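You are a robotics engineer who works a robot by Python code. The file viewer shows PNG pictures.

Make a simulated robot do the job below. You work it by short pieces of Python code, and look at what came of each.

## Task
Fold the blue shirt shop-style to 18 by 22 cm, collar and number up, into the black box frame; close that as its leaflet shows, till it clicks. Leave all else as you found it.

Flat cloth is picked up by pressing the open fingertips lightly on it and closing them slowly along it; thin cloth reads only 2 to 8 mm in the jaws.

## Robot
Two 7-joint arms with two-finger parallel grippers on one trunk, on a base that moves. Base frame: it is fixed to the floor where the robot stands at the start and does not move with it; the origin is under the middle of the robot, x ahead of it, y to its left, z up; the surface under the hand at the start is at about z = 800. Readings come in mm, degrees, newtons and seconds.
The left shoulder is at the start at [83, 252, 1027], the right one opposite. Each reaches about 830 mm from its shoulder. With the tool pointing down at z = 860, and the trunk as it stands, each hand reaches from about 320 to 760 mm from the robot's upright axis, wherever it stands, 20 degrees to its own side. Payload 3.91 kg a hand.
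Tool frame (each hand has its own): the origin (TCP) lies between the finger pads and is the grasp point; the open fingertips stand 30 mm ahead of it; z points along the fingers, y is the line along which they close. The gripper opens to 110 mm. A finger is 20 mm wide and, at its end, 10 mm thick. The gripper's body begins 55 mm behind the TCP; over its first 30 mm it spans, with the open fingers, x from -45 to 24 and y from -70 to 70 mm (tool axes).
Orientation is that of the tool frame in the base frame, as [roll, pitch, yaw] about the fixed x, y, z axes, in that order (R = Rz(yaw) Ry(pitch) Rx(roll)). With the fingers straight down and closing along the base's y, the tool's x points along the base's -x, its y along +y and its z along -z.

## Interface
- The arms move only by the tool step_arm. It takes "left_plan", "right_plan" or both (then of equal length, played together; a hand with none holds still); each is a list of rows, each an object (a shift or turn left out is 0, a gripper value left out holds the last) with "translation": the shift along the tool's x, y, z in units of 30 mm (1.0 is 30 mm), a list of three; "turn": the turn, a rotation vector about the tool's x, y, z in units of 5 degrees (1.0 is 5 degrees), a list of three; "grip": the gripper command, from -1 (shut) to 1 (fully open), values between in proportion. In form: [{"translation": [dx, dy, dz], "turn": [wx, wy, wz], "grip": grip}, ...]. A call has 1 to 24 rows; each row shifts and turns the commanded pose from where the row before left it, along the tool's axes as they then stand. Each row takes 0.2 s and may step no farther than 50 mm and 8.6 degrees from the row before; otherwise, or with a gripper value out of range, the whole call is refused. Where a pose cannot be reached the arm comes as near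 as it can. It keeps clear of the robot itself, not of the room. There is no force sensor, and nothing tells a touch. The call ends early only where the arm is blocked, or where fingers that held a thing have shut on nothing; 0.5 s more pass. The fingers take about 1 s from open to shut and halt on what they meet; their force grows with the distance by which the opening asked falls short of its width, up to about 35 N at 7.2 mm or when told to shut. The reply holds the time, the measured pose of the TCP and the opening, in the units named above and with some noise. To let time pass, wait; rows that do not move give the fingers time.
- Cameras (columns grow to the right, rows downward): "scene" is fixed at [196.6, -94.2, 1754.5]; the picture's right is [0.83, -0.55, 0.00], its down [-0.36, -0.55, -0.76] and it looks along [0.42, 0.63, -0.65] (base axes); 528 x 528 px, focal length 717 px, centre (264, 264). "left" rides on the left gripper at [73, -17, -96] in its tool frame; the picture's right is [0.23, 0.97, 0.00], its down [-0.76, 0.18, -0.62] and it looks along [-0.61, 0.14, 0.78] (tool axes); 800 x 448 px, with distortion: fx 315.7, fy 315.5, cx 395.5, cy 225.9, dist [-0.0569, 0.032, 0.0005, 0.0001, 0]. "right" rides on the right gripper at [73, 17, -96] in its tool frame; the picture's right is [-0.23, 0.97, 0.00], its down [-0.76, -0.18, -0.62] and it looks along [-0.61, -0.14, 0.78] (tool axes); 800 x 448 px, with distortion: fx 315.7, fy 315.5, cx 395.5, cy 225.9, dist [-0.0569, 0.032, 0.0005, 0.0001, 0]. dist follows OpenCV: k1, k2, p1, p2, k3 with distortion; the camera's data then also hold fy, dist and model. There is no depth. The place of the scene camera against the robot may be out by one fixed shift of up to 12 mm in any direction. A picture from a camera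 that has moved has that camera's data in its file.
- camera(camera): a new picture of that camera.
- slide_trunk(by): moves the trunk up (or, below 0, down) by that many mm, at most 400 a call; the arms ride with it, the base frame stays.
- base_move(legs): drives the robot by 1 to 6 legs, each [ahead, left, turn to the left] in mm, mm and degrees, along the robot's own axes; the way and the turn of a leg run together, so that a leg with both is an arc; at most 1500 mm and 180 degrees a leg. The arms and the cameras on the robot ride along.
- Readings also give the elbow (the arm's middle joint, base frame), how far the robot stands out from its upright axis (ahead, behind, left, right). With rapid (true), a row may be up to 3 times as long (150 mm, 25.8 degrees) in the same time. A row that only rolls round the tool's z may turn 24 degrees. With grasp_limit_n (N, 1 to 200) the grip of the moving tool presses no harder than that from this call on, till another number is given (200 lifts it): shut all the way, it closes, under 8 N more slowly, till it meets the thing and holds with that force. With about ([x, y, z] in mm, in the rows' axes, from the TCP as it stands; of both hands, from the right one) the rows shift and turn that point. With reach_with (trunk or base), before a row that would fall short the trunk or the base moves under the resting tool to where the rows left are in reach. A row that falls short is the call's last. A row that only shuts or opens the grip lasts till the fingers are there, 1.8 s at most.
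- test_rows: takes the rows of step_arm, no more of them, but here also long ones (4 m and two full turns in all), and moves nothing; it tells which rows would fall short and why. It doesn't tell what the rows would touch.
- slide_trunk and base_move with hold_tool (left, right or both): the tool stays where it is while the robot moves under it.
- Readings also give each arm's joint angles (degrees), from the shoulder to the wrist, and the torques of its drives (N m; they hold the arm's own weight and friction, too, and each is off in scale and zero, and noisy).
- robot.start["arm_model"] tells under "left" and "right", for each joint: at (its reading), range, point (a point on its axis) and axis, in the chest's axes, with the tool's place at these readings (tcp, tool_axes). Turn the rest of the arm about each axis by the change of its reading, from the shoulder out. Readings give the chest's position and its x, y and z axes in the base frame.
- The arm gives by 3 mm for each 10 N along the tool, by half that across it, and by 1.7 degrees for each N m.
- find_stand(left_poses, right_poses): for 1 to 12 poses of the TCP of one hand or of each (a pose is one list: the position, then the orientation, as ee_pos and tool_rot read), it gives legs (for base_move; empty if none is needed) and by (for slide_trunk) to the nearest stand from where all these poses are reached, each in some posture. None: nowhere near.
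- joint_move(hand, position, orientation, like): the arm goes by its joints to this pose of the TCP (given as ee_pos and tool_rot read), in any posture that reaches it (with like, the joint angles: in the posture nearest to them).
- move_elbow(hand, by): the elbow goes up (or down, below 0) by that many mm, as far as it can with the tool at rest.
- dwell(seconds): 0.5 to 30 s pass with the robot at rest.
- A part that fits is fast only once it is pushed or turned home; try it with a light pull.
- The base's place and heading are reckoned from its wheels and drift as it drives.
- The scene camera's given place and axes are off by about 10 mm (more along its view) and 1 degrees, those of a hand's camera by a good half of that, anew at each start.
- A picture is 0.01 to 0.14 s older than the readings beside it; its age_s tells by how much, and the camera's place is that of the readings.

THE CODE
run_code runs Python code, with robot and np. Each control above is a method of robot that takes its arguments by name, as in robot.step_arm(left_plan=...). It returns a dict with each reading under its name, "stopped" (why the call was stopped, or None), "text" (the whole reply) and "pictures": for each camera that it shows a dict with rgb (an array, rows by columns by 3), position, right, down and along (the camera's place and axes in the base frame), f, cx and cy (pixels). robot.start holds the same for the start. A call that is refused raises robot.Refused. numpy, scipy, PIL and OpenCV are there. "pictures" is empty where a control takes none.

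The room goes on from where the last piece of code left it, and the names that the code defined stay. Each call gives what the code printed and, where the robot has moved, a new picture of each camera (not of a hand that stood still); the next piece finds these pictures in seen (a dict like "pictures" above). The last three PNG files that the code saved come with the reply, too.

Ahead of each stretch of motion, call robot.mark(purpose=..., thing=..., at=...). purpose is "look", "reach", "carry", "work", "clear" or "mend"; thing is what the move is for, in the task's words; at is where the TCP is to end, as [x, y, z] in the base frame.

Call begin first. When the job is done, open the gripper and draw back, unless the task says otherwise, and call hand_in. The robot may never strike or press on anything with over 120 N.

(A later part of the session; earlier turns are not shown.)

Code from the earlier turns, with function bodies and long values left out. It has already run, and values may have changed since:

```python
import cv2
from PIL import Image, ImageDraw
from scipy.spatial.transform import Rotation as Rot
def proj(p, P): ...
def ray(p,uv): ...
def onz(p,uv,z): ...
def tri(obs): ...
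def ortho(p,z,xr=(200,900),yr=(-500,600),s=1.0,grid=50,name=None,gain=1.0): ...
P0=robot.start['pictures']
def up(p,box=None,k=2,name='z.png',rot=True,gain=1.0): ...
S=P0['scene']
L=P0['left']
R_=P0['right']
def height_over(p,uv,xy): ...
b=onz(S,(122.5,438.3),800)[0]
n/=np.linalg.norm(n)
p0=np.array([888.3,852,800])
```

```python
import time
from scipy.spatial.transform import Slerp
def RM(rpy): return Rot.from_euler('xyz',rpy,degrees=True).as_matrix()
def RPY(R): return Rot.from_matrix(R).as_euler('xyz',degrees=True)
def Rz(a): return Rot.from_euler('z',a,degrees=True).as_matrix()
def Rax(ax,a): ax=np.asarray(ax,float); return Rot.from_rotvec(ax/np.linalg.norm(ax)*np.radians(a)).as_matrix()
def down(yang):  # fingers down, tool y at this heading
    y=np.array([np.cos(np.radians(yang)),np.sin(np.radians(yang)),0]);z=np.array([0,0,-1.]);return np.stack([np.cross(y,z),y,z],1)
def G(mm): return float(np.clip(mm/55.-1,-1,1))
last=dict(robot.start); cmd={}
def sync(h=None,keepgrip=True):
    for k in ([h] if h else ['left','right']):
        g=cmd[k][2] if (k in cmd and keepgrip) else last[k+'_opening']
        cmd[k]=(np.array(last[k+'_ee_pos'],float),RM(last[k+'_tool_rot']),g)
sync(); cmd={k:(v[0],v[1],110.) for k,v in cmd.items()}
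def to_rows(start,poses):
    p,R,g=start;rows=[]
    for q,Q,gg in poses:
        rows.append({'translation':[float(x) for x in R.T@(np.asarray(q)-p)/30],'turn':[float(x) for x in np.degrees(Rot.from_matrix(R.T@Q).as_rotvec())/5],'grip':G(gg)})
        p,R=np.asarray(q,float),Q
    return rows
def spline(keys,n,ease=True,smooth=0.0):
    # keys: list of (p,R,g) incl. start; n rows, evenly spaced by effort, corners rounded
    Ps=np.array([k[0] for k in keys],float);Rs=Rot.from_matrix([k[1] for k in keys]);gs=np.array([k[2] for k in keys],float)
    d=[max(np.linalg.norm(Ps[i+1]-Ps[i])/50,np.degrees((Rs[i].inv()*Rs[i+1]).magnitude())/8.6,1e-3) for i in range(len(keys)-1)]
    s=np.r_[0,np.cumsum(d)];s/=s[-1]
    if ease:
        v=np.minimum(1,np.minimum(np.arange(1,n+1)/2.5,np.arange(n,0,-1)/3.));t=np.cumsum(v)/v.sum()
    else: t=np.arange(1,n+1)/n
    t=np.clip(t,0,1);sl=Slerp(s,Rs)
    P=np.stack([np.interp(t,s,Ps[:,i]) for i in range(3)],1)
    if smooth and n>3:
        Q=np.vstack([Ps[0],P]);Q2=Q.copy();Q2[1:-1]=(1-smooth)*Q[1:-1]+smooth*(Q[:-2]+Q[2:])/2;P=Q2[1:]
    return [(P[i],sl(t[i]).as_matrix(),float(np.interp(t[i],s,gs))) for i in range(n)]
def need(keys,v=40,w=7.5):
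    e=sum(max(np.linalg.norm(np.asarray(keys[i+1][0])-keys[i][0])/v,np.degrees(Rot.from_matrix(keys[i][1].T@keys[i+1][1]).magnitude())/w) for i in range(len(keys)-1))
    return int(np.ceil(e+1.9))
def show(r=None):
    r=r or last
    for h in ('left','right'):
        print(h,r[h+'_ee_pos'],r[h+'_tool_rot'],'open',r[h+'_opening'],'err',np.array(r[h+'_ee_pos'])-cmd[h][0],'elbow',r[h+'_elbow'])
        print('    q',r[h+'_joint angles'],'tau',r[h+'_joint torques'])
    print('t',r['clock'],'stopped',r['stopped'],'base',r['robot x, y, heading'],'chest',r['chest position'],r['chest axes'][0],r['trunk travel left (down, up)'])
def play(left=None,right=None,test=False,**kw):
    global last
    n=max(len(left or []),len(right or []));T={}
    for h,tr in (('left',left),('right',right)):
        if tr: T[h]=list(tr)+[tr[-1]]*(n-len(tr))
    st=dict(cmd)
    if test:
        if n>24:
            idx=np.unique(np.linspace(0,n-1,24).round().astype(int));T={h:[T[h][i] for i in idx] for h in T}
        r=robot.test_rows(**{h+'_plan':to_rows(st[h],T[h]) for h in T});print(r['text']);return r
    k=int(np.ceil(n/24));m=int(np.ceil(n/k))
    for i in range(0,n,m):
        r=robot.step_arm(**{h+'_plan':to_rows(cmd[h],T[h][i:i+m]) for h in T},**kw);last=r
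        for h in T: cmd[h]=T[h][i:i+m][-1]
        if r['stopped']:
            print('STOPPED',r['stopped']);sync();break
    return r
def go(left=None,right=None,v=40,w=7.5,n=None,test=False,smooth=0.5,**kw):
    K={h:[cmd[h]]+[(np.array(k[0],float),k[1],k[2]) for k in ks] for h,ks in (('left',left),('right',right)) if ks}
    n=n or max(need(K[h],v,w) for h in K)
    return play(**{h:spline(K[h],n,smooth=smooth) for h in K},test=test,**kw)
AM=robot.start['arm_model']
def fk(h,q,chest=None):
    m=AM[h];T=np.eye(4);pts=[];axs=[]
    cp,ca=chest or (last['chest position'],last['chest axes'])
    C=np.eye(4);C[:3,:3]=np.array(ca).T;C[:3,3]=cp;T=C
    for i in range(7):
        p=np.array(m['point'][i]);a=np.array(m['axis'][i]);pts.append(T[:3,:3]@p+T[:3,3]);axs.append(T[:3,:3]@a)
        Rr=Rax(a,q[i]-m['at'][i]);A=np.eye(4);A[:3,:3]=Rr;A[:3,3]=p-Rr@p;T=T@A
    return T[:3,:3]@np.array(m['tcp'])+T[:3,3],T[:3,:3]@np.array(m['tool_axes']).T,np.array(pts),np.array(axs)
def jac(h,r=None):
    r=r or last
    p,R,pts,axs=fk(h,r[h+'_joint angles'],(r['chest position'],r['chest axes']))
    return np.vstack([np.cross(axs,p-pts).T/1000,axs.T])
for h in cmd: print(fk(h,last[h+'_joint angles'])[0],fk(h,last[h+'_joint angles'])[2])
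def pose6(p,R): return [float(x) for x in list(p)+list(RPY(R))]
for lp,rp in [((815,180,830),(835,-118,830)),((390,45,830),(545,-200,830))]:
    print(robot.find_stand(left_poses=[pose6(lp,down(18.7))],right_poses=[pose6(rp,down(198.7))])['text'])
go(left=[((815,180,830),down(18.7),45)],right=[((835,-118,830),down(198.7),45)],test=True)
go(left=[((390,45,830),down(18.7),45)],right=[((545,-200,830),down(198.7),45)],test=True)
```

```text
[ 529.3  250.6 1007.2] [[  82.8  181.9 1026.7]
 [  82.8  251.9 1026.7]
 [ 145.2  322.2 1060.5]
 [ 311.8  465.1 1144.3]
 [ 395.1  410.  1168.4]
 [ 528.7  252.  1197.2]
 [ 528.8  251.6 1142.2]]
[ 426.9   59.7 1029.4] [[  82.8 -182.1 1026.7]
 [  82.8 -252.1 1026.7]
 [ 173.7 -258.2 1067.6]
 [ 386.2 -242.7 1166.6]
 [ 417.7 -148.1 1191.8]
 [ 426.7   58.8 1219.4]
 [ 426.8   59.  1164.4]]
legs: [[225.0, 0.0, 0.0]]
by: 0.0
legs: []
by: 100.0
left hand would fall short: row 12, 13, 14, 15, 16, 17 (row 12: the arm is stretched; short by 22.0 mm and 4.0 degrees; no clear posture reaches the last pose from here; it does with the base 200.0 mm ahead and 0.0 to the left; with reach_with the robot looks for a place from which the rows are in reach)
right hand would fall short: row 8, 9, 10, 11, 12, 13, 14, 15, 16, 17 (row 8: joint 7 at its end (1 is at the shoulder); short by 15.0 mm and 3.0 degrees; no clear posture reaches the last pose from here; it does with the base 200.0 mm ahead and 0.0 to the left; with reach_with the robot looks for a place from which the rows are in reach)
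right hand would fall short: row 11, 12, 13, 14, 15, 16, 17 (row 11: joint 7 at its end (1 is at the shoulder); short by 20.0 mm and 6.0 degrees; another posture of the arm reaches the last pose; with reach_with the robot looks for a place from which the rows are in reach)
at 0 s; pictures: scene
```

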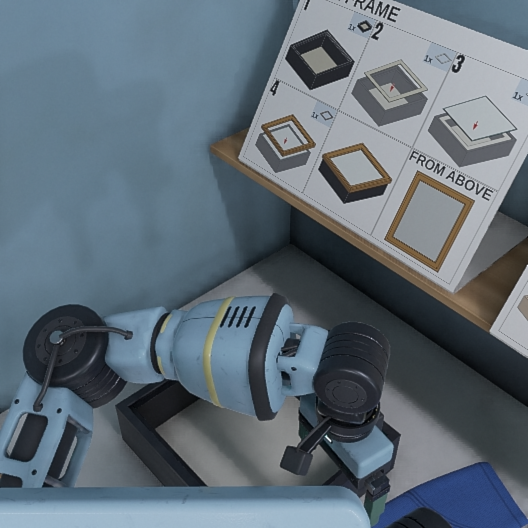

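```python
def bluemask(p):
    a=p['rgb'].astype(float);a=cv2.GaussianBlur(a,(0,0),0.7);return ((a[...,2]-a[...,0])/(a.sum(-1)+20)>0.14)&(a[...,2]>1.22*a[...,1])
def outline(p,z=801,eps=1.2):
    m=bluemask(p).astype(np.uint8);m=cv2.morphologyEx(m,cv2.MORPH_OPEN,np.ones((2,2),np.uint8))
    cs,_=cv2.findContours(m,cv2.RETR_EXTERNAL,cv2.CHAIN_APPROX_NONE)
    out=[]
    for c in cs:
        if cv2.contourArea(c)>300:
            q=cv2.approxPolyDP(c,eps,True).reshape(-1,2);out.append((q,onz(p,q,z)[:,:2]))
    return out
N=np.array([543.5,261.5]);ang=18.7
def axes(ang): return np.array([-np.sin(np.radians(ang)),np.cos(np.radians(ang))]),np.array([np.cos(np.radians(ang)),np.sin(np.radians(ang))])
ea,eb=axes(ang)
def AB(xy): d=np.asarray(xy)[...,:2]-N; return np.stack([d@ea,d@eb],-1)
def W(a,b,z): return np.r_[N+a*ea+b*eb,z]
for c in ('left','right'):
    for q,w in outline(P0[c]):
        print(c);print(np.hstack([q,w,AB(w)]))
go(left=[(W(-160,-215,930),down(ang),50)],right=[(W(-442,-140,930),down(ang),50)],test=True)
print(W(-160,-215,930),W(-442,-140,930))
```

```text
left
[[   0.     0.   543.3  -61.8 -306.2 -103.9]
 [   0.   195.   751.6 -167.7 -473.2   59.5]
 [   4.   196.   752.2 -164.5 -470.4   61.1]
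 [  73.   258.   848.6 -133.3 -471.7  162.5]
 [  79.   261.   853.4 -127.7 -468.   168.7]
 [ 124.   257.   830.5  -64.2 -400.5  167.5]
 [ 139.   258.   827.7  -44.2 -380.7  171.2]
 [ 171.   223.   751.4   13.3 -301.7  117.4]
 [ 189.   207.   720.1   40.3 -266.2   96.4]
 [ 199.   192.   694.9   55.6 -243.6   77.4]
 [ 213.   177.   670.5   74.3 -218.    60.3]
 [ 231.   176.   664.7   94.3 -197.2   61.2]
 [ 236.   171.   657.   100.4 -189.    55.8]
 [ 240.   163.   645.9  105.4 -180.7   47. ]
 [ 256.   146.   622.   123.2 -156.1   30. ]
 [ 263.   145.   619.3  130.4 -148.4   29.8]
 [ 276.   148.   619.7  143.7 -136.1   34.4]
 [ 279.   151.   622.5  146.7 -134.    38. ]
 [ 279.   185.   664.6  146.9 -147.4   78. ]
 [ 246.   248.   773.3  103.7 -223.2  167. ]
 [ 267.   248.   766.7  131.1 -195.1  169.6]
 [ 270.   251.   771.3  134.9 -193.   175.2]
 [ 267.   265.   799.5  130.2 -206.5  200.4]
 [ 267.   271.   811.9  129.8 -210.8  212. ]
 [ 269.   273.   815.5  132.5 -209.4  216.3]
 [ 288.   277.   817.5  159.1 -184.9  226.7]
 [ 335.   293.   836.7  228.1 -125.6  267. ]
 [ 342.   291.   829.6  237.7 -114.3  263.4]
 [ 346.   287.   819.3  242.3 -106.6  255.1]
 [ 376.   230.   703.8  264.9  -48.2  152.9]
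 [ 395.   171.   618.4  269.5  -16.5   73.5]
 [ 399.   163.   608.2  271.5  -11.3   64.4]
 [ 406.   156.   598.6  276.7   -3.3   57.1]
 [ 406.   153.   595.3  275.9   -3.    53.7]
 [ 399.   147.   590.5  267.3   -9.6   46.4]
 [ 392.   132.   576.5  256.8  -15.    29.8]
 [ 387.   113.   559.1  248.   -17.7   10.4]
 [ 385.    95.   543.   242.7  -17.6   -6.4]
 [ 385.    79.   529.3  239.9  -15.9  -20.4]
 [ 388.    58.   511.8  238.9  -11.3  -37.3]
 [ 398.    35.   492.7  243.3   -1.   -53.9]
 [ 385.    23.   486.7  230.9  -10.7  -63.6]
 [ 374.     3.   475.2  219.6  -17.8  -78.1]
 [ 374.     0.   473.3  219.3  -17.5  -80. ]]
right
[[ 202.   214.   530.4 -217.1 -449.1 -165.8]
 [ 210.   224.   547.4 -216.3 -453.8 -149.5]
 [ 229.   237.   573.3 -203.7 -450.2 -120.9]
 [ 243.   229.   564.9 -177.7 -422.8 -120.5]
 [ 248.   217.   548.3 -161.1 -401.8 -130.9]
 [ 261.   198.   525.4 -130.6 -365.6 -142.9]
 [ 266.   195.   522.8 -122.6 -357.1 -142.7]
 [ 277.   194.   524.6 -108.7 -344.6 -136.6]
 [ 294.   225.   574.  -108.2 -360.   -89.7]
 [ 274.   276.   658.3 -178.5 -453.6  -32.4]
 [ 320.   312.   757.1 -143.1 -451.7   72.6]
 [ 480.   288.   755.9  122.6 -199.7  156.7]
 [ 501.   283.   751.7  155.1 -167.5  163.1]
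 [ 517.   282.   755.2  179.6 -145.5  174.3]
 [ 572.   271.   749.6  261.5  -66.1  195.3]
 [ 571.   266.   737.9  258.6  -65.1  183.2]
 [ 518.   181.   571.2  177.6  -88.4   -0.6]
 [ 519.   142.   521.   178.   -71.9  -48.1]
 [ 528.   139.   519.6  187.7  -62.3  -46.3]
 [ 539.   139.   522.1  199.6  -51.8  -40.1]
 [ 548.   146.   532.7  209.9  -45.4  -26.8]
 [ 565.   166.   562.6  231.2  -34.8    8.4]
 [ 571.   168.   566.9  238.5  -29.3   14.7]
 [ 582.   167.   568.3  251.1  -17.8   20.1]
 [ 601.   184.   597.5  277.4   -2.3   56.3]
 [ 604.   180.   592.4  280.     1.8   52.3]
 [ 599.   178.   588.2  273.5   -3.    46.2]
 [ 591.   170.   574.7  262.2   -9.3   29.8]
 [ 585.   159.   558.3  253.1  -12.7   11.3]
 [ 581.   146.   540.6  246.4  -13.4   -7.6]
 [ 580.   123.   512.9  241.8   -8.9  -35.3]
 [ 583.   111.   500.3  243.2   -3.5  -46.8]
 [ 588.   101.   490.7  246.9    3.1  -54.7]
 [ 571.    93.   478.8  228.8  -10.2  -71.8]
 [ 510.    28.   408.8  169.   -44.5 -157.2]
 [ 482.     6.   387.1  145.5  -59.7 -185.3]
 [ 477.     0.   381.9  141.6  -61.7 -191.5]
 [ 362.     0.   360.8   46.6 -145.  -242. ]
 [ 336.    77.   414.3    5.1 -201.4 -204.6]
 [ 370.   100.   442.6   31.2 -185.8 -169.4]
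 [ 362.   107.   447.5   21.4 -196.6 -167.9]
 [ 261.   173.   493.6 -114.2 -339.9 -167.7]]
every row is in reach
[391.1  41.  930. ] [ 552.6 -202.1  930. ]
at 0 s; pictures: scene
```

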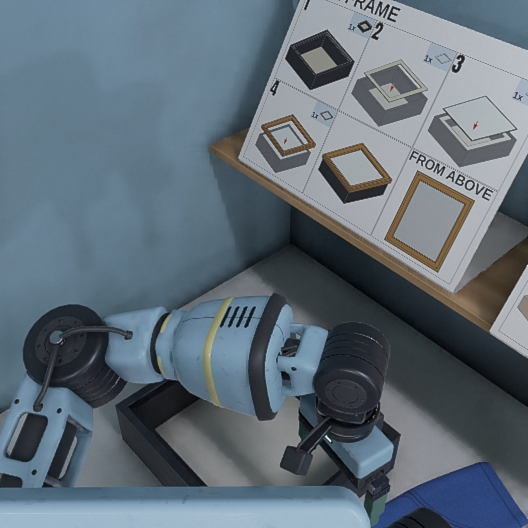

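```python
pics=[]
def keep(tag,r=None):
    r=r or last
    d={}
    for c in ('left','right','scene'):
        p=robot.camera(camera=c)['pictures'][c];p=dict(p)
        if c!='scene': p['tcp']=np.array(last[c+'_ee_pos']);p['Rt']=RM(last[c+'_tool_rot']);p['open']=last[c+'_opening']
        d[c]=p
    PP[tag]=d;return d
PP={'start':{c:dict(P0[c]) for c in P0}}
for c in ('left','right'): PP['start'][c].update(tcp=np.array(robot.start[c+'_ee_pos']),Rt=RM(robot.start[c+'_tool_rot']),open=109.9)
robot.mark(purpose='reach',thing='blue shirt, near sleeve and hem corner',at=[391,41,930])
r=go(left=[(W(-160,-215,930),down(ang),50)],right=[(W(-442,-140,930),down(ang),50)])
show();d=keep('h1')
```

```text
left [391.5, 41.2, 930.1] [-179.9, 0.0, 108.8] open 48.9 err [0.4 0.2 0.1] elbow [385.0, 349.9, 1130.9]
    q [143.7, 22.1, -92.4, 117.1, 108.3, -86.3, 22.9] tau [15.01, 0.16, 8.62, -1.91, 0.06, -0.02, 0.09]
right [553.0, -202.4, 930.1] [-180.0, -0.3, 108.8] open 48.9 err [ 0.4 -0.3  0.1] elbow [350.1, -435.0, 1108.9]
    q [142.6, 38.3, -99.9, 93.7, -75.5, 90.6, -54.6] tau [18.11, -2.32, 8.42, -2.79, -0.03, -0.31, 0.15]
t 3.2 stopped None base [-2.8, -1.6, -0.1] chest [66.5, 0.2, 1037.2] [0.8259, 0.0, -0.5639] [-287.0, 227.0]
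at 3 s; pictures: scene, right, left
```

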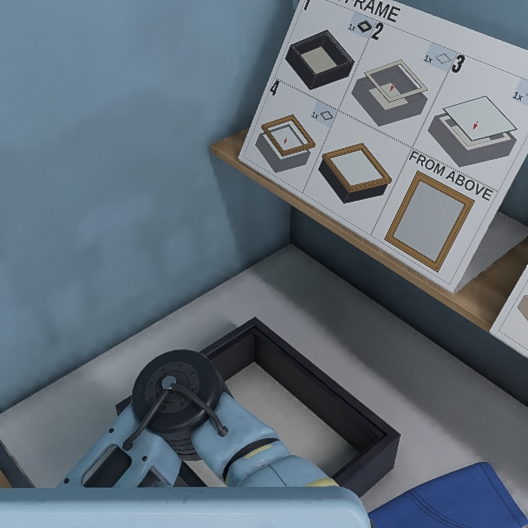

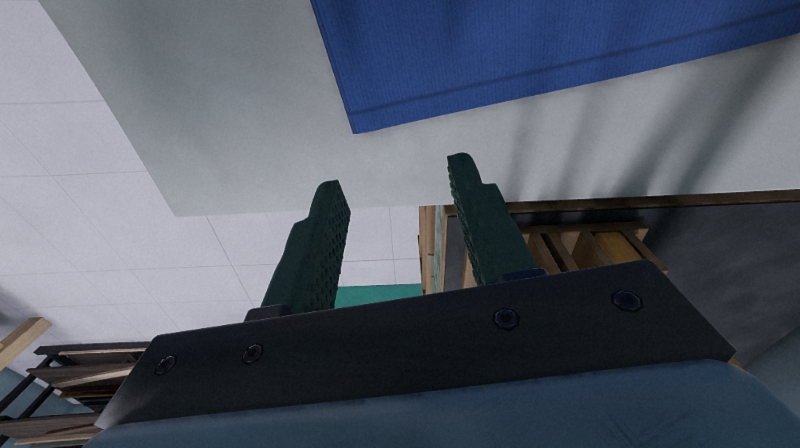

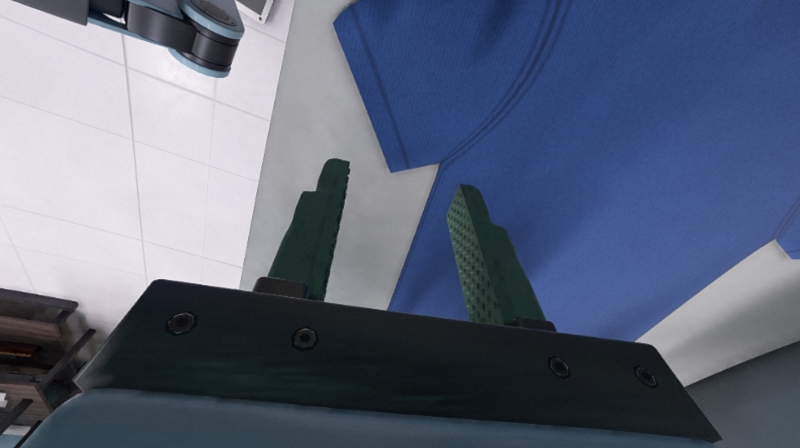

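```python
d=PP['h1']
ortho(d['left'],800,xr=(150,1000),yr=(-450,350),name='a.png',s=1.3,gain=1.2)
ortho(d['right'],800,xr=(250,1000),yr=(-500,0),name='b.png',s=1.3,gain=1.4)
up(d['left'],(0,0,400,150),3,'c.png',rot=False,gain=1.3)
for c in ('left','right'):
    for q,w in outline(d[c]):
        print(c);print(np.hstack([q,w,AB(w)]))
for z in (100,200,300,400,500,600): print(z,onz(d['left'],[(236,40),(270,5),(263,23)],z).ravel())
```

```text
left
[[ 624.   437.  1131.8 -265.  -687.3  388.4]
 [ 628.   444.  1176.2 -285.2 -720.7  424.1]
 [ 633.   444.  1184.6 -279.4 -717.9  433.9]
 [ 635.   446.  1199.4 -284.3 -727.3  446.3]
 [ 640.   444.  1196.2 -271.2 -713.9  447.5]
 [ 642.   446.  1211.1 -276.1 -723.2  460. ]
 [ 651.   444.  1214.1 -258.4 -707.4  468.5]
 [ 652.   446.  1227.3 -264.2 -717.2  479.2]
 [ 656.   447.  1239.7 -263.  -720.   491.3]
 [ 654.   446.  1230.5 -261.8 -716.   483. ]
 [ 656.   444.  1222.1 -252.5 -704.4  477.9]
 [ 658.   446.  1236.9 -257.1 -713.5  490.5]
 [ 670.   445.  1249.6 -239.4 -700.8  508.2]
 [ 683.   447.  1280.9 -230.5 -702.5  540.7]
 [ 711.   447.  1319.4 -196.9 -683.   588. ]
 [ 704.   442.  1280.4 -190.  -663.9  553.2]
 [ 696.   440.  1258.1 -193.3 -659.9  531.1]
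 [ 664.   439.  1206.2 -226.7 -674.9  471.2]
 [ 648.   436.  1165.3 -235.1 -669.7  429.8]
 [ 636.   436.  1146.2 -248.4 -676.2  407.4]
 [ 632.   438.  1150.2 -259.5 -688.   407.6]
 [ 628.   436.  1133.2 -257.2 -680.4  392.3]
 [ 627.   439.  1147.2 -268.5 -695.6  401.9]]
left
[[ 622.   442.  1155.  -284.8 -713.5  404.1]
 [ 620.   438.  1130.3 -272.8 -694.3  384.5]
 [ 622.   435.  1118.3 -260.4 -678.6  377.1]
 [ 619.   433.  1103.3 -257.  -670.6  364. ]
 [ 610.   432.  1083.6 -263.3 -670.3  343.4]
 [ 609.   430.  1072.5 -257.8 -661.5  334.6]
 [ 607.   432.  1078.7 -266.5 -671.7  337.7]
 [ 603.   430.  1062.6 -264.1 -664.2  323.2]
 [ 598.   432.  1063.7 -276.  -675.9  320.4]
 [ 594.   429.  1043.1 -270.1 -663.7  302.8]
 [ 592.   431.  1049.  -278.9 -673.9  305.5]
 [ 567.   430.  1002.3 -301.4 -680.2  254.1]
 [ 564.   432.  1006.1 -311.6 -691.1  254.4]
 [ 558.   430.   987.1 -310.6 -684.1  236.7]
 [ 555.   432.   990.6 -320.9 -695.   236.8]
 [ 557.   435.  1007.5 -330.  -709.   249.8]
 [ 560.   434.  1008.1 -323.1 -702.7  252.7]
 [ 562.   437.  1025.4 -332.3 -717.   266.1]
 [ 579.   435.  1045.6 -306.7 -699.2  293.4]
 [ 584.   438.  1068.7 -312.4 -712.   313.5]
 [ 589.   438.  1077.4 -307.  -709.6  323.5]
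 [ 591.   436.  1071.  -297.5 -698.6  320.5]
 [ 593.   438.  1084.4 -302.6 -707.7  331.5]
 [ 603.   436.  1091.5 -284.5 -692.9  344. ]
 [ 604.   438.  1103.3 -290.5 -702.4  353.2]
 [ 607.   437.  1103.3 -283.7 -695.9  355.5]
 [ 610.   439.  1118.7 -287.5 -704.4  368.8]
 [ 618.   436.  1116.7 -268.2 -685.5  373.1]]
left
[[ 477.   424.   829.1 -368.9 -688.7   68.4]
 [ 478.   427.   840.9 -379.5 -702.5   76.2]
 [ 480.   426.   840.8 -373.6 -696.9   77.9]
 [ 484.   430.   861.6 -385.4 -714.7   93.9]
 [ 488.   427.   857.5 -369.6 -698.4   95.1]
 [ 489.   429.   866.4 -376.4 -707.7  101.3]
 [ 493.   431.   880.5 -380.3 -716.   113.5]
 [ 497.   430.   883.5 -372.3 -709.4  118.9]
 [ 498.   432.   892.8 -379.2 -718.9  125.5]
 [ 501.   430.   890.3 -368.3 -707.7  126.6]
 [ 505.   432.   904.8 -372.1 -716.   139.1]
 [ 513.   429.   906.7 -352.4 -697.9  147.2]
 [ 525.   433.   943.2 -355.6 -712.7  180.8]
 [ 534.   433.   958.8 -346.3 -708.9  198.5]
 [ 537.   429.   947.3 -328.3 -688.1  193.4]
 [ 540.   431.   960.7 -332.6 -696.5  204.7]
 [ 539.   434.   971.7 -345.  -711.8  211.2]
 [ 542.   432.   968.3 -334.3 -700.6  211.4]
 [ 538.   427.   940.9 -320.  -678.3  190. ]
 [ 532.   427.   930.8 -326.  -680.7  178.5]
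 [ 523.   423.   900.6 -320.6 -665.9  151.6]
 [ 515.   426.   898.6 -339.2 -682.9  143.8]
 [ 494.   423.   853.3 -348.7 -677.3   97.8]]
left
[[ 335.    22.   331.5   67.9 -115.5 -262.9]
 [ 335.    27.   332.6   65.5 -118.1 -262.6]
 [ 391.   171.   414.    -1.4 -207.5 -206.9]
 [ 396.   172.   417.9   -0.  -207.4 -202.8]
 [ 437.   163.   440.9   23.9 -192.2 -173.3]
 [ 441.   165.   444.6   24.2 -193.1 -169.7]
 [ 417.   235.   469.5  -45.5 -267.1 -168.6]
 [ 389.   309.   505.4 -154.7 -382.  -169.6]
 [ 390.   312.   509.3 -159.  -387.3 -167.2]
 [ 468.   322.   599.8 -126.2 -385.3  -71. ]
 [ 469.   317.   594.1 -117.8 -375.5  -73.6]
 [ 447.   223.   484.4  -19.5 -247.2 -146.1]
 [ 447.   214.   478.2  -11.5 -237.6 -149.4]
 [ 457.   190.   470.    12.8 -212.  -149.4]
 [ 461.   185.   469.7   18.3 -206.7 -147.9]
 [ 474.   187.   480.1   22.6 -206.  -136.6]
 [ 481.   194.   489.7   20.5 -211.  -128.3]
 [ 487.   208.   503.8   12.3 -223.3 -117.4]
 [ 490.   221.   515.9    3.  -236.  -109. ]
 [ 507.   232.   538.3    1.9 -244.3  -88.2]
 [ 515.   249.   560.3   -9.6 -262.2  -71. ]
 [ 518.   261.   574.9  -19.8 -276.5  -60.4]
 [ 529.   281.   607.2  -35.  -301.2  -34.7]
 [ 544.   315.   668.5  -67.9 -352.1   12.8]
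 [ 545.   321.   679.2  -75.6 -362.8   20.4]
 [ 550.   323.   687.8  -75.2 -365.2   28.7]
 [ 558.   334.   715.9  -86.2 -384.6   51.8]
 [ 633.   343.   820.   -47.7 -381.6  162.8]
 [ 712.   281.   777.2   70.5 -255.8  160.1]
 [ 771.   240.   759.2  128.9 -194.8  161.8]
 [ 776.   238.   759.9  132.3 -191.7  163.5]
 [ 792.   258.   802.3  128.1 -209.3  202.3]
 [ 799.   259.   808.9  130.7 -208.9  209.4]
 [ 799.     0.   554.5  215.4  -47.2   -4.4]
 [ 359.     0.   338.7   85.4 -101.2 -250.5]
 [ 356.     4.   338.1   82.7 -103.5 -251.9]
 [ 348.     8.   335.    78.4 -106.6 -256.2]]
right
[[  799.    420.   1289.6  -653.8 -1106.2   413.3]
 [  786.    406.   1230.8  -610.4 -1046.2   371.5]
 [  754.    378.   1118.7  -535.4  -939.3   289.3]
 ...
 [  485.    445.    808.   -866.7 -1153.4  -111.1]
 [  486.    447.    813.7  -878.7 -1166.6  -109.6]
 [  799.    447.   1391.1  -765.2 -1244.3   473.7]]
right
[[ 613.   296.   816.2 -379.7 -694.8   52.7]
 [ 613.   299.   819.  -384.7 -700.4   53.8]
 [ 615.   298.   820.4 -382.8 -699.1   55.7]
 [ 622.   308.   838.6 -399.4 -720.6   67.6]
 [ 625.   309.   843.2 -400.9 -723.5   71.5]
 [ 625.   311.   845.4 -404.5 -727.6   72.4]
 [ 638.   305.   854.3 -392.3 -719.    84.8]
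 [ 638.   301.   850.  -385.4 -711.    82.9]
 [ 635.   297.   842.4 -379.  -702.5   77.8]
 [ 636.   295.   841.5 -375.6 -699.    78. ]
 [ 632.   292.   834.  -371.1 -692.4   72.3]
 [ 620.   290.   818.5 -369.2 -685.6   58.3]]
right
[[ 550.   278.   732.1 -357.8 -647.1  -19.9]
 [ 546.   277.   727.2 -356.7 -644.5  -24.2]
 [ 544.   271.   721.4 -348.2 -634.6  -26.9]
 [ 542.   270.   718.8 -347.  -632.5  -29.1]
 [ 511.   272.   687.5 -352.9 -628.1  -60.6]
 [ 503.   275.   680.6 -358.1 -630.8  -68.8]
 [ 503.   284.   685.  -371.7 -645.1  -68.9]
 [ 498.   285.   680.1 -373.7 -645.5  -74.2]
 [ 496.   283.   677.  -370.8 -641.8  -76.2]
 [ 481.   289.   663.7 -381.8 -647.9  -92.4]
 [ 519.   284.   702.3 -370.1 -649.1  -52.1]
 [ 523.   287.   708.3 -374.4 -655.1  -47.7]
 [ 526.   283.   709.3 -367.8 -649.2  -44.7]
 [ 532.   283.   715.8 -367.2 -650.8  -38.4]
 [ 534.   281.   716.7 -363.9 -648.   -36.4]
 [ 539.   283.   723.4 -366.5 -652.5  -31. ]]
right
[[ 312.     0.   497.3 -141.6 -367.  -173. ]
 [ 353.   131.   523.  -219.6 -449.1 -173.6]
 [ 356.   134.   525.3 -221.7 -451.8 -172.2]
 [ 657.    69.   721.7 -155.7 -452.3   35.1]
 [ 737.    50.   763.8 -141.5 -452.4   79.5]
 [ 799.    33.   790.8 -132.  -452.   108.1]
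 [ 799.     0.   775.5 -117.9 -433.8   98.1]]
100 [  64.2 -216.4  100.   115.3  -96.8  100.   112.4 -142.7  100. ]
200 [  95.3 -181.7  200.   140.9  -75.1  200.   138.3 -116.   200. ]
300 [ 126.5 -147.1  300.   166.5  -53.4  300.   164.3  -89.3  300. ]
400 [ 157.6 -112.5  400.   192.1  -31.7  400.   190.2  -62.7  400. ]
500 [188.7 -77.8 500.  217.8  -9.9 500.  216.1 -36.  500. ]
600 [219.9 -43.2 600.  243.4  11.8 600.  242.1  -9.3 600. ]
at 3 s; pictures: a.png, b.png, c.png
```

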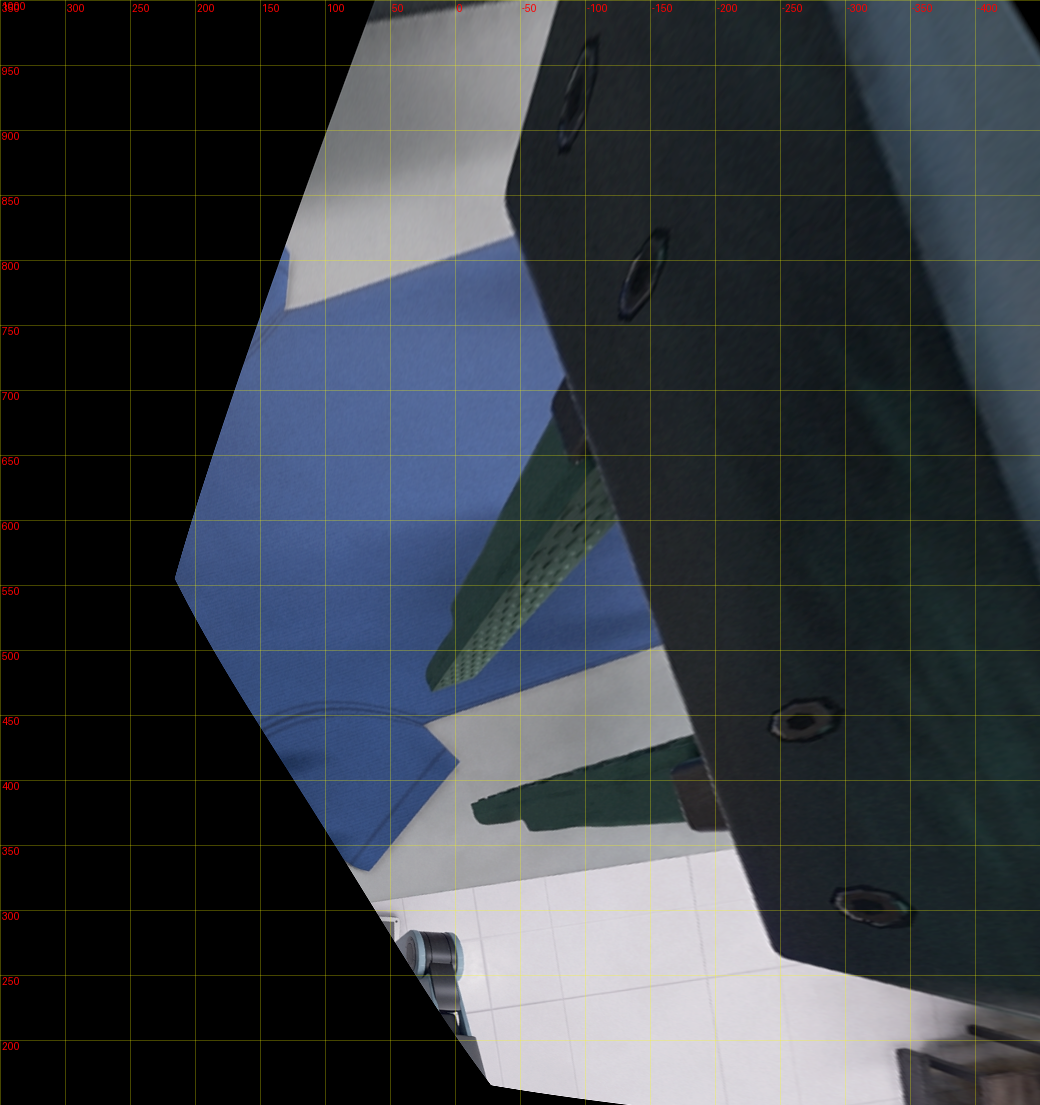

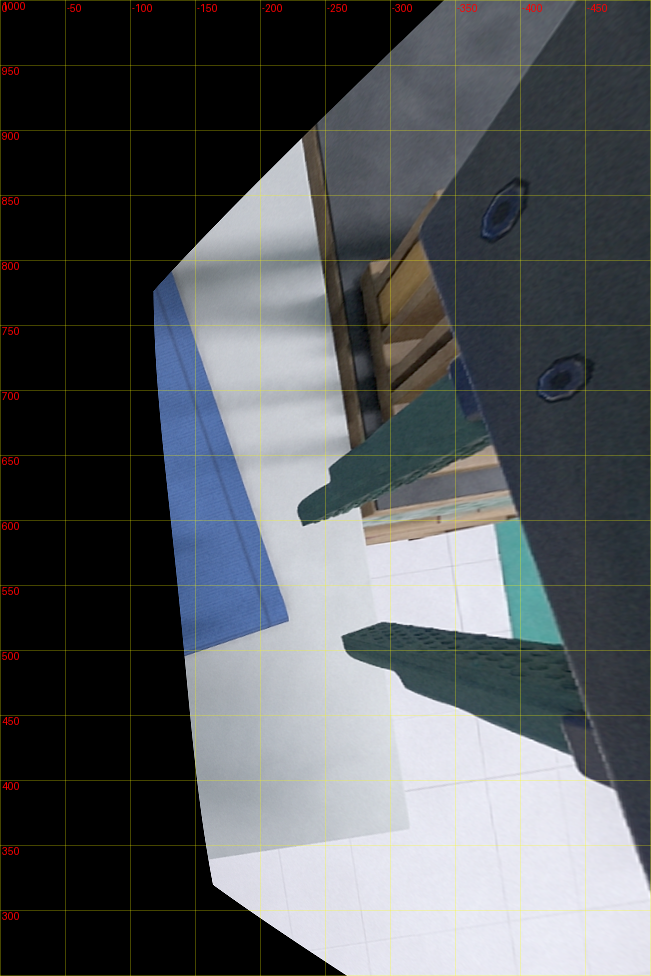

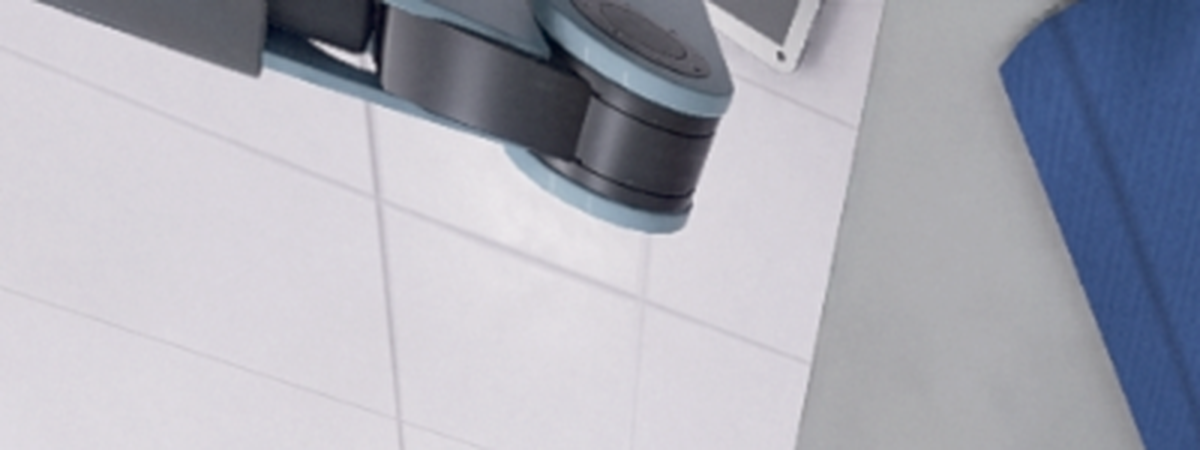

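```python
def bluemask(p):
    a=p['rgb'].astype(float);a=cv2.GaussianBlur(a,(0,0),0.7);return ((a[...,2]-a[...,0])/(a.sum(-1)+20)>0.19)&(a[...,2]>1.3*a[...,1])&(a[...,2]>50)
robot.mark(purpose='reach',thing='blue shirt, near sleeve and hem corner',at=[float(x) for x in W(-140,-215,829)])
r=go(left=[(W(-140,-215,838),down(ang),43)],right=[(W(-432,-145,838),down(ang),41)],v=30)
show();d=keep('h2')
rr=robot.camera(camera='left');print(rr.keys());print(rr['text'])
```

```text
left [384.8, 60.5, 838.1] [-179.9, -0.1, 108.9] open 42.9 err [0.1 0.5 0.1] elbow [392.8, 363.9, 1082.9]
    q [135.4, 24.6, -101.0, 123.1, 95.3, -79.3, 25.9] tau [15.51, 0.47, 8.67, -0.57, 0.01, -0.07, 0.02]
right [544.6, -193.5, 837.9] [179.9, -0.2, 108.8] open 40.5 err [-0.1  0.7 -0.1] elbow [357.9, -436.0, 1071.0]
    q [134.7, 38.4, -104.4, 98.0, -82.8, 81.1, -50.8] tau [18.29, -1.21, 8.73, -2.26, 0.04, -0.28, 0.1]
t 5.0 stopped None base [-2.9, -1.6, -0.1] chest [66.3, 0.1, 1038.8] [0.8267, 0.0, -0.5626] [-287.0, 227.0]
dict_keys(['stopped', 'text', 'taken', 'pictures'])
taken
at 5 s; pictures: scene, right, left
```

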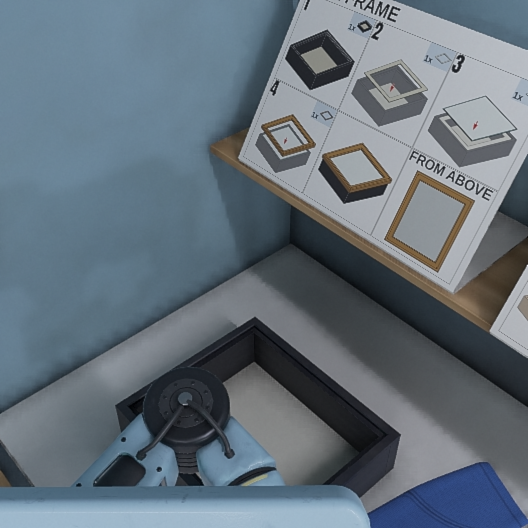

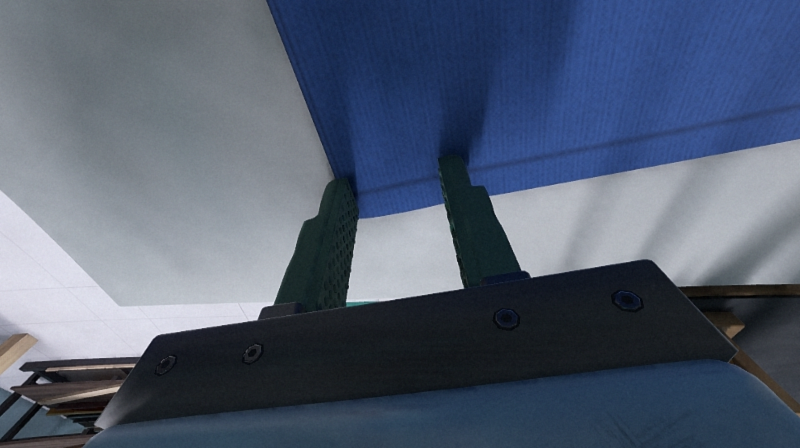

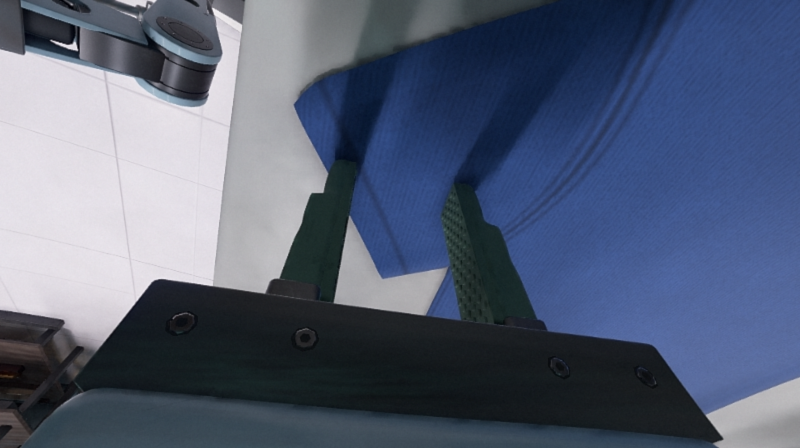

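```python
print(tri([(PP['h1']['left'],(333.5,23)),(PP['h2']['left'],(294,104.5))]),tri([(PP['h1']['left'],(391.5,172.5)),(PP['h2']['left'],(383,279))]))
def force(h,ref,r=None):
    r=r or last
    J=jac(h,r);dt=np.array(r[h+'_joint torques'])-np.array(ref[h+'_joint torques'])
    return np.linalg.lstsq(J[:3].T,-dt,rcond=None)[0]   # force on the hand
ref=last
for z in (834,831):
    play(left=[(W(-140,-212,z),down(ang),43)],right=[(W(-432,-141,z),down(ang),41)])
    print(z,[(h,last[h+'_ee_pos'],force(h,ref)) for h in ('left','right')])
    print(last['left_joint torques'],last['right_joint torques'])
```

```text
(array([331.6,  67.3, 803.3]), [0.7436202825596028, 1.041350036582152]) (array([413.4,   0.9, 807.5]), [0.32343014914165186, 0.4110946643187432])
834 [('left', [387.2, 60.9, 835.1], array([-0.1, -0.4,  0.3])), ('right', [548.6, -193.1, 835.9], array([-3.1, -2. ,  5.6]))]
[15.48, 0.56, 8.43, -0.59, 0.03, -0.12, 0.0] [16.24, -2.1, 7.68, -2.73, -0.23, -0.57, 0.13]
831 [('left', [386.9, 60.8, 834.2], array([-0.1,  1.7, 10.1])), ('right', [548.6, -193.0, 835.5], array([-1.5, -1.7, 10.6]))]
[12.35, -0.27, 6.15, -0.42, 0.01, 0.15, 0.03] [13.47, -1.76, 5.92, -1.79, -0.16, -0.8, 0.11]
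at 6 s; pictures: scene, right, left
```

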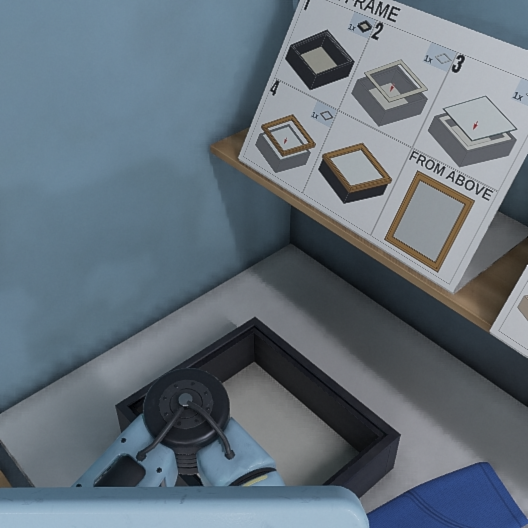

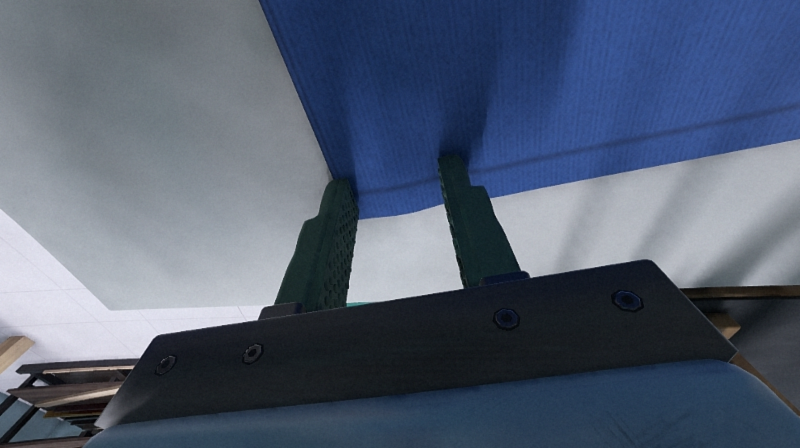

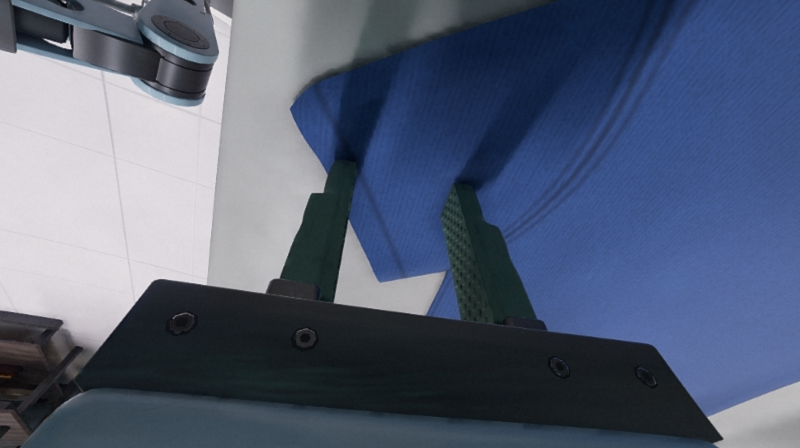

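```python
def pinch_rows(p0,R,g0,dirv,z,n=6,frac=1.0):
    # close from g0; the hand drifts along dirv by half the closure so that the leading finger stays put
    out=[]
    gs=list(np.linspace(g0,13,n+1)[1:])+[0,0,0]
    for g in gs:
        p=np.array(p0,float)+np.r_[dirv[:2],0]*frac*(g0-max(g,5))/2;p[2]=z
        out.append((p,R,float(g)))
    return out
robot.mark(purpose='work',thing='blue shirt, pinch the near side',at=[float(x) for x in W(-140,-193,832)])
play(left=pinch_rows(cmd['left'][0],down(ang),43,eb,832),right=pinch_rows(cmd['right'][0],down(ang),41,eb,833))
show();d=keep('p1')
```

```text
left [405.5, 66.9, 834.6] [-179.9, 0.2, 108.7] open 4.6 err [-0.1 -0.1  2.6] elbow [390.0, 369.9, 1083.0]
    q [135.7, 25.7, -102.3, 120.0, 95.5, -78.4, 21.3] tau [14.0, 0.43, 7.24, -0.25, -0.2, -0.2, 0.01]
right [565.0, -187.2, 835.8] [179.8, -0.2, 108.4] open 4.3 err [-0.5 -0.1  2.8] elbow [368.1, -421.8, 1067.0]
    q [133.7, 35.6, -103.7, 92.4, -82.6, 81.3, -53.1] tau [16.84, -2.15, 7.39, -2.31, -0.24, -0.64, 0.1]
t 7.9 stopped None base [-2.9, -1.6, -0.1] chest [65.5, 0.0, 1038.1] [0.8267, 0.0, -0.5626] [-287.0, 227.0]
at 8 s; pictures: scene, right, left
```

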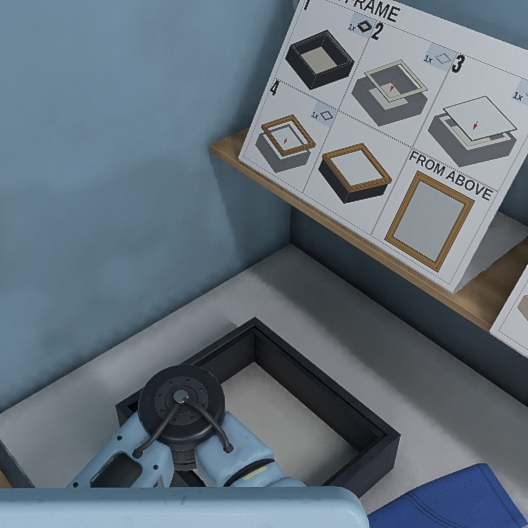

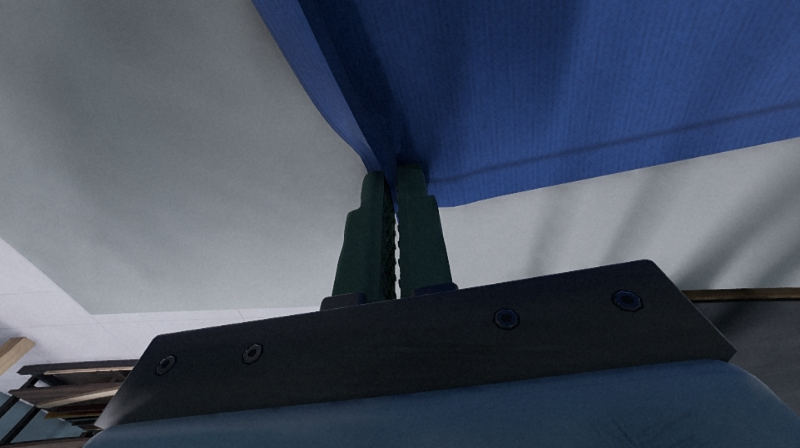

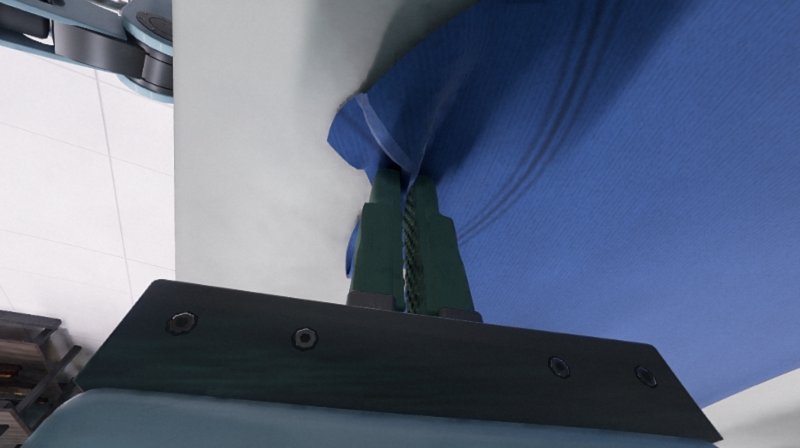

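```python
def Wf(fr,a,b,z): n,an=fr;e1,e2=axes(an);return np.r_[np.asarray(n)+a*e1+b*e2,z]
F0=(N.copy(),18.7);F1=(np.array([487.,225.]),9.0)
print(AB(cmd['left'][0]),AB(cmd['right'][0]))
def mixF(A,B,t): return (A[0]*(1-t)+B[0]*t,A[1]*(1-t)+B[1]*t)
Ls=[(Wf(F0,-140,-193,843),down(18.7),0)]+[(Wf(mixF(F0,F1,t),-140,-192,846),down(18.7-9.7*t),0) for t in (.5,1)]
Rs=[(Wf(F0,-432,-123,842),down(18.7),0)]+[(Wf(mixF(F0,F1,t),-432,-123,843),down(18.7-9.7*t),0) for t in (.5,1)]
print(Ls[-1][0],Rs[-1][0])
go(left=Ls,right=Rs,test=True)
go(left=Ls+[(Wf(F1,-140,-90,930),down(9),0),(Wf(F1,-140,0,900),down(9),0),(Wf(F1,-140,215,900),down(9),0),(Wf(F1,-140,215,832),down(9),0)],right=Rs+[(Wf(F1,-432,-90,880),down(9),0),(Wf(F1,-432,0,880),down(9),0),(Wf(F1,-432,145,880),down(9),0),(Wf(F1,-432,145,832),down(9),0)],test=True)
```

```text
[-140. -193.] [-432. -123.]
[319.3  56.7 846. ] [ 433.1 -220.9  843. ]
every row is in reach
left hand would fall short: row 16 (row 16: joint 4 at its end (1 is at the shoulder); short by 18.0 mm and 0.0 degrees; the last pose is in reach with the trunk moved by -50.0 mm; with reach_with the robot looks for a place from which the rows are in reach)
at 8 s; pictures: scene
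```

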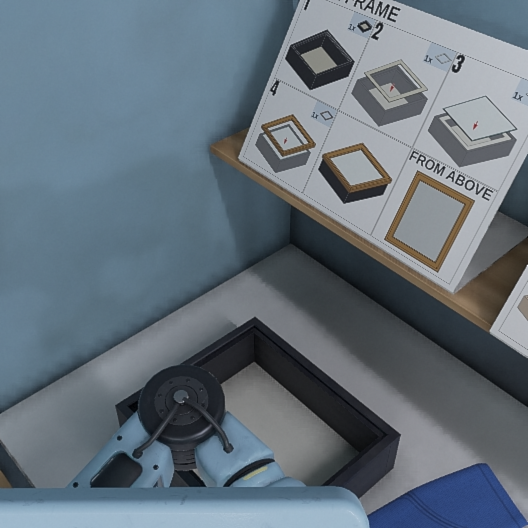

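```python
F1=(np.array([470.,222.]),9.0)
Ls=[(Wf(F0,-140,-194,843),down(18.7),0)]+[(Wf(mixF(F0,F1,t),-140,-193,845),down(18.7-9.7*t),0) for t in (.5,1)]
Rs=[(Wf(F0,-432,-124,842),down(18.7),0)]+[(Wf(mixF(F0,F1,t),-432,-123,843),down(18.7-9.7*t),0) for t in (.5,1)]
r=go(left=Ls,right=Rs,test=True,v=16)
if 'every row' in r['text']:
    robot.mark(purpose='work',thing='blue shirt, draw it into reach',at=[float(x) for x in Ls[-1][0]])
    go(left=Ls,right=Rs,v=16);show();d=keep('d1')
```

```text
every row is in reach
left [301.5, 53.4, 845.5] [-179.9, 0.2, 99.3] open 4.6 err [ 0.2 -0.1  0.5] elbow [397.0, 341.1, 1096.8]
    q [137.9, 20.6, -99.2, 136.3, 95.8, -77.7, 33.3] tau [12.86, -0.13, 7.59, -0.59, 0.0, -0.01, 0.07]
right [415.5, -223.8, 843.1] [179.7, 0.1, 99.3] open 4.3 err [-0.6  0.1  0.1] elbow [295.2, -504.9, 1076.0]
    q [139.6, 54.2, -106.3, 128.5, -85.6, 81.6, -26.6] tau [13.75, -2.28, 7.69, -2.18, 0.0, -0.24, 0.08]
t 10.9 stopped None base [-2.8, -1.6, -0.1] chest [66.3, 0.2, 1037.3] [0.826, 0.0, -0.5637] [-287.0, 227.0]
at 11 s; pictures: scene, right, left
```

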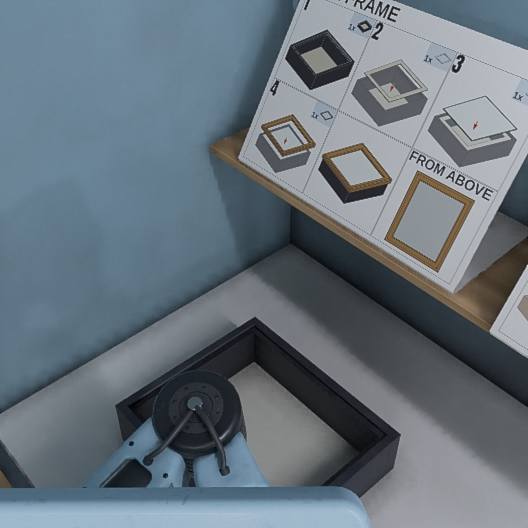

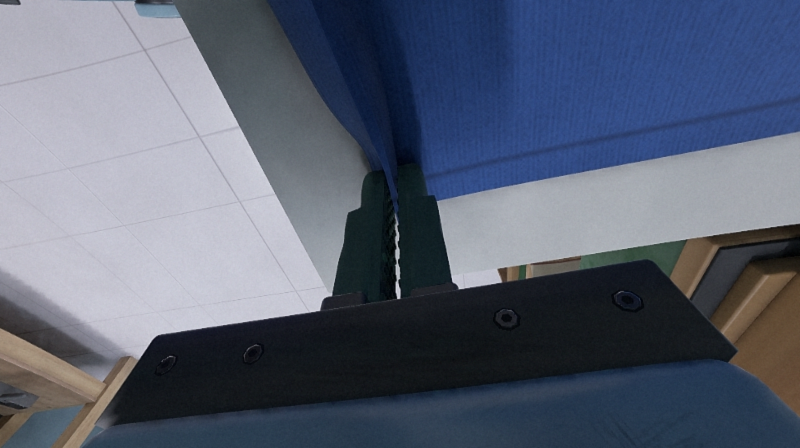

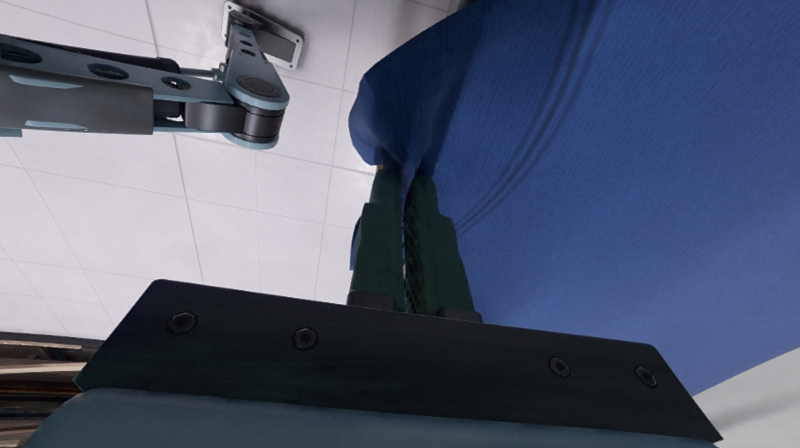

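```python
ZT={'left':835.0,'right':836.0}   # TCP height at which the fingertips touch one layer on the table
def tipPose(h,fr,a,b,hh,lean,g,yaw=0):
    # fingertip point at (a,b), hh above cloth; hand leaning towards +b by lean degrees
    e1,e2=axes(fr[1]);R=Rax(np.r_[e1,0],lean)@down(fr[1]+yaw)
    tip=Wf(fr,a,b,ZT[h]-30+hh);return (tip-30*R[:,2],R,g)
print(tipPose('left',F1,0,0,0,30,0)[1][:,2])
n=14;Lt=[];Rt=[]
v=np.minimum(1,np.minimum(np.arange(1,n+1)/2.,np.arange(n,0,-1)/3.));ts=np.cumsum(v)/v.sum()
for t in ts:
    th=np.pi*t
    Lt.append(tipPose('left',F1,-140,-94-99*np.cos(th),10+(13-10)*t+68*np.sin(th),30*t,0))
    Rt.append(tipPose('right',F1,-432,-93-30*np.cos(th),7+(13-7)*t+14*np.sin(th),30*t,0))
r=play(left=Lt,right=Rt,test=True)
if 'every row' in r['text']:
    robot.mark(purpose='work',thing='blue shirt, fold the near side in',at=[float(x) for x in Lt[-1][0]])
    play(left=Lt,right=Rt);show();d=keep('f1')
```

```text
[-0.5 -0.1 -0.9]
every row is in reach
left [511.4, 86.9, 844.5] [-150.2, 0.1, 98.9] open 4.3 err [-0.3  0.   0.5] elbow [405.9, 337.1, 1029.0]
    q [125.2, 19.9, -94.5, 75.4, 118.8, -99.0, -24.5] tau [20.07, 0.2, 8.49, 0.29, 0.31, -0.25, 0.09]
right [489.5, -212.0, 845.5] [-150.2, 0.0, 99.0] open 4.3 err [-0.7  0.2  0.5] elbow [372.0, -416.1, 1065.0]
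    q [133.6, 34.3, -106.6, 87.8, -61.7, 101.2, -47.4] tau [18.82, -1.31, 7.88, -2.28, 0.23, 0.01, 0.11]
t 14.1 stopped None base [-2.9, -1.6, -0.1] chest [66.3, 0.2, 1037.4] [0.826, 0.0, -0.5637] [-287.0, 227.0]
at 14 s; pictures: scene, right, left
```

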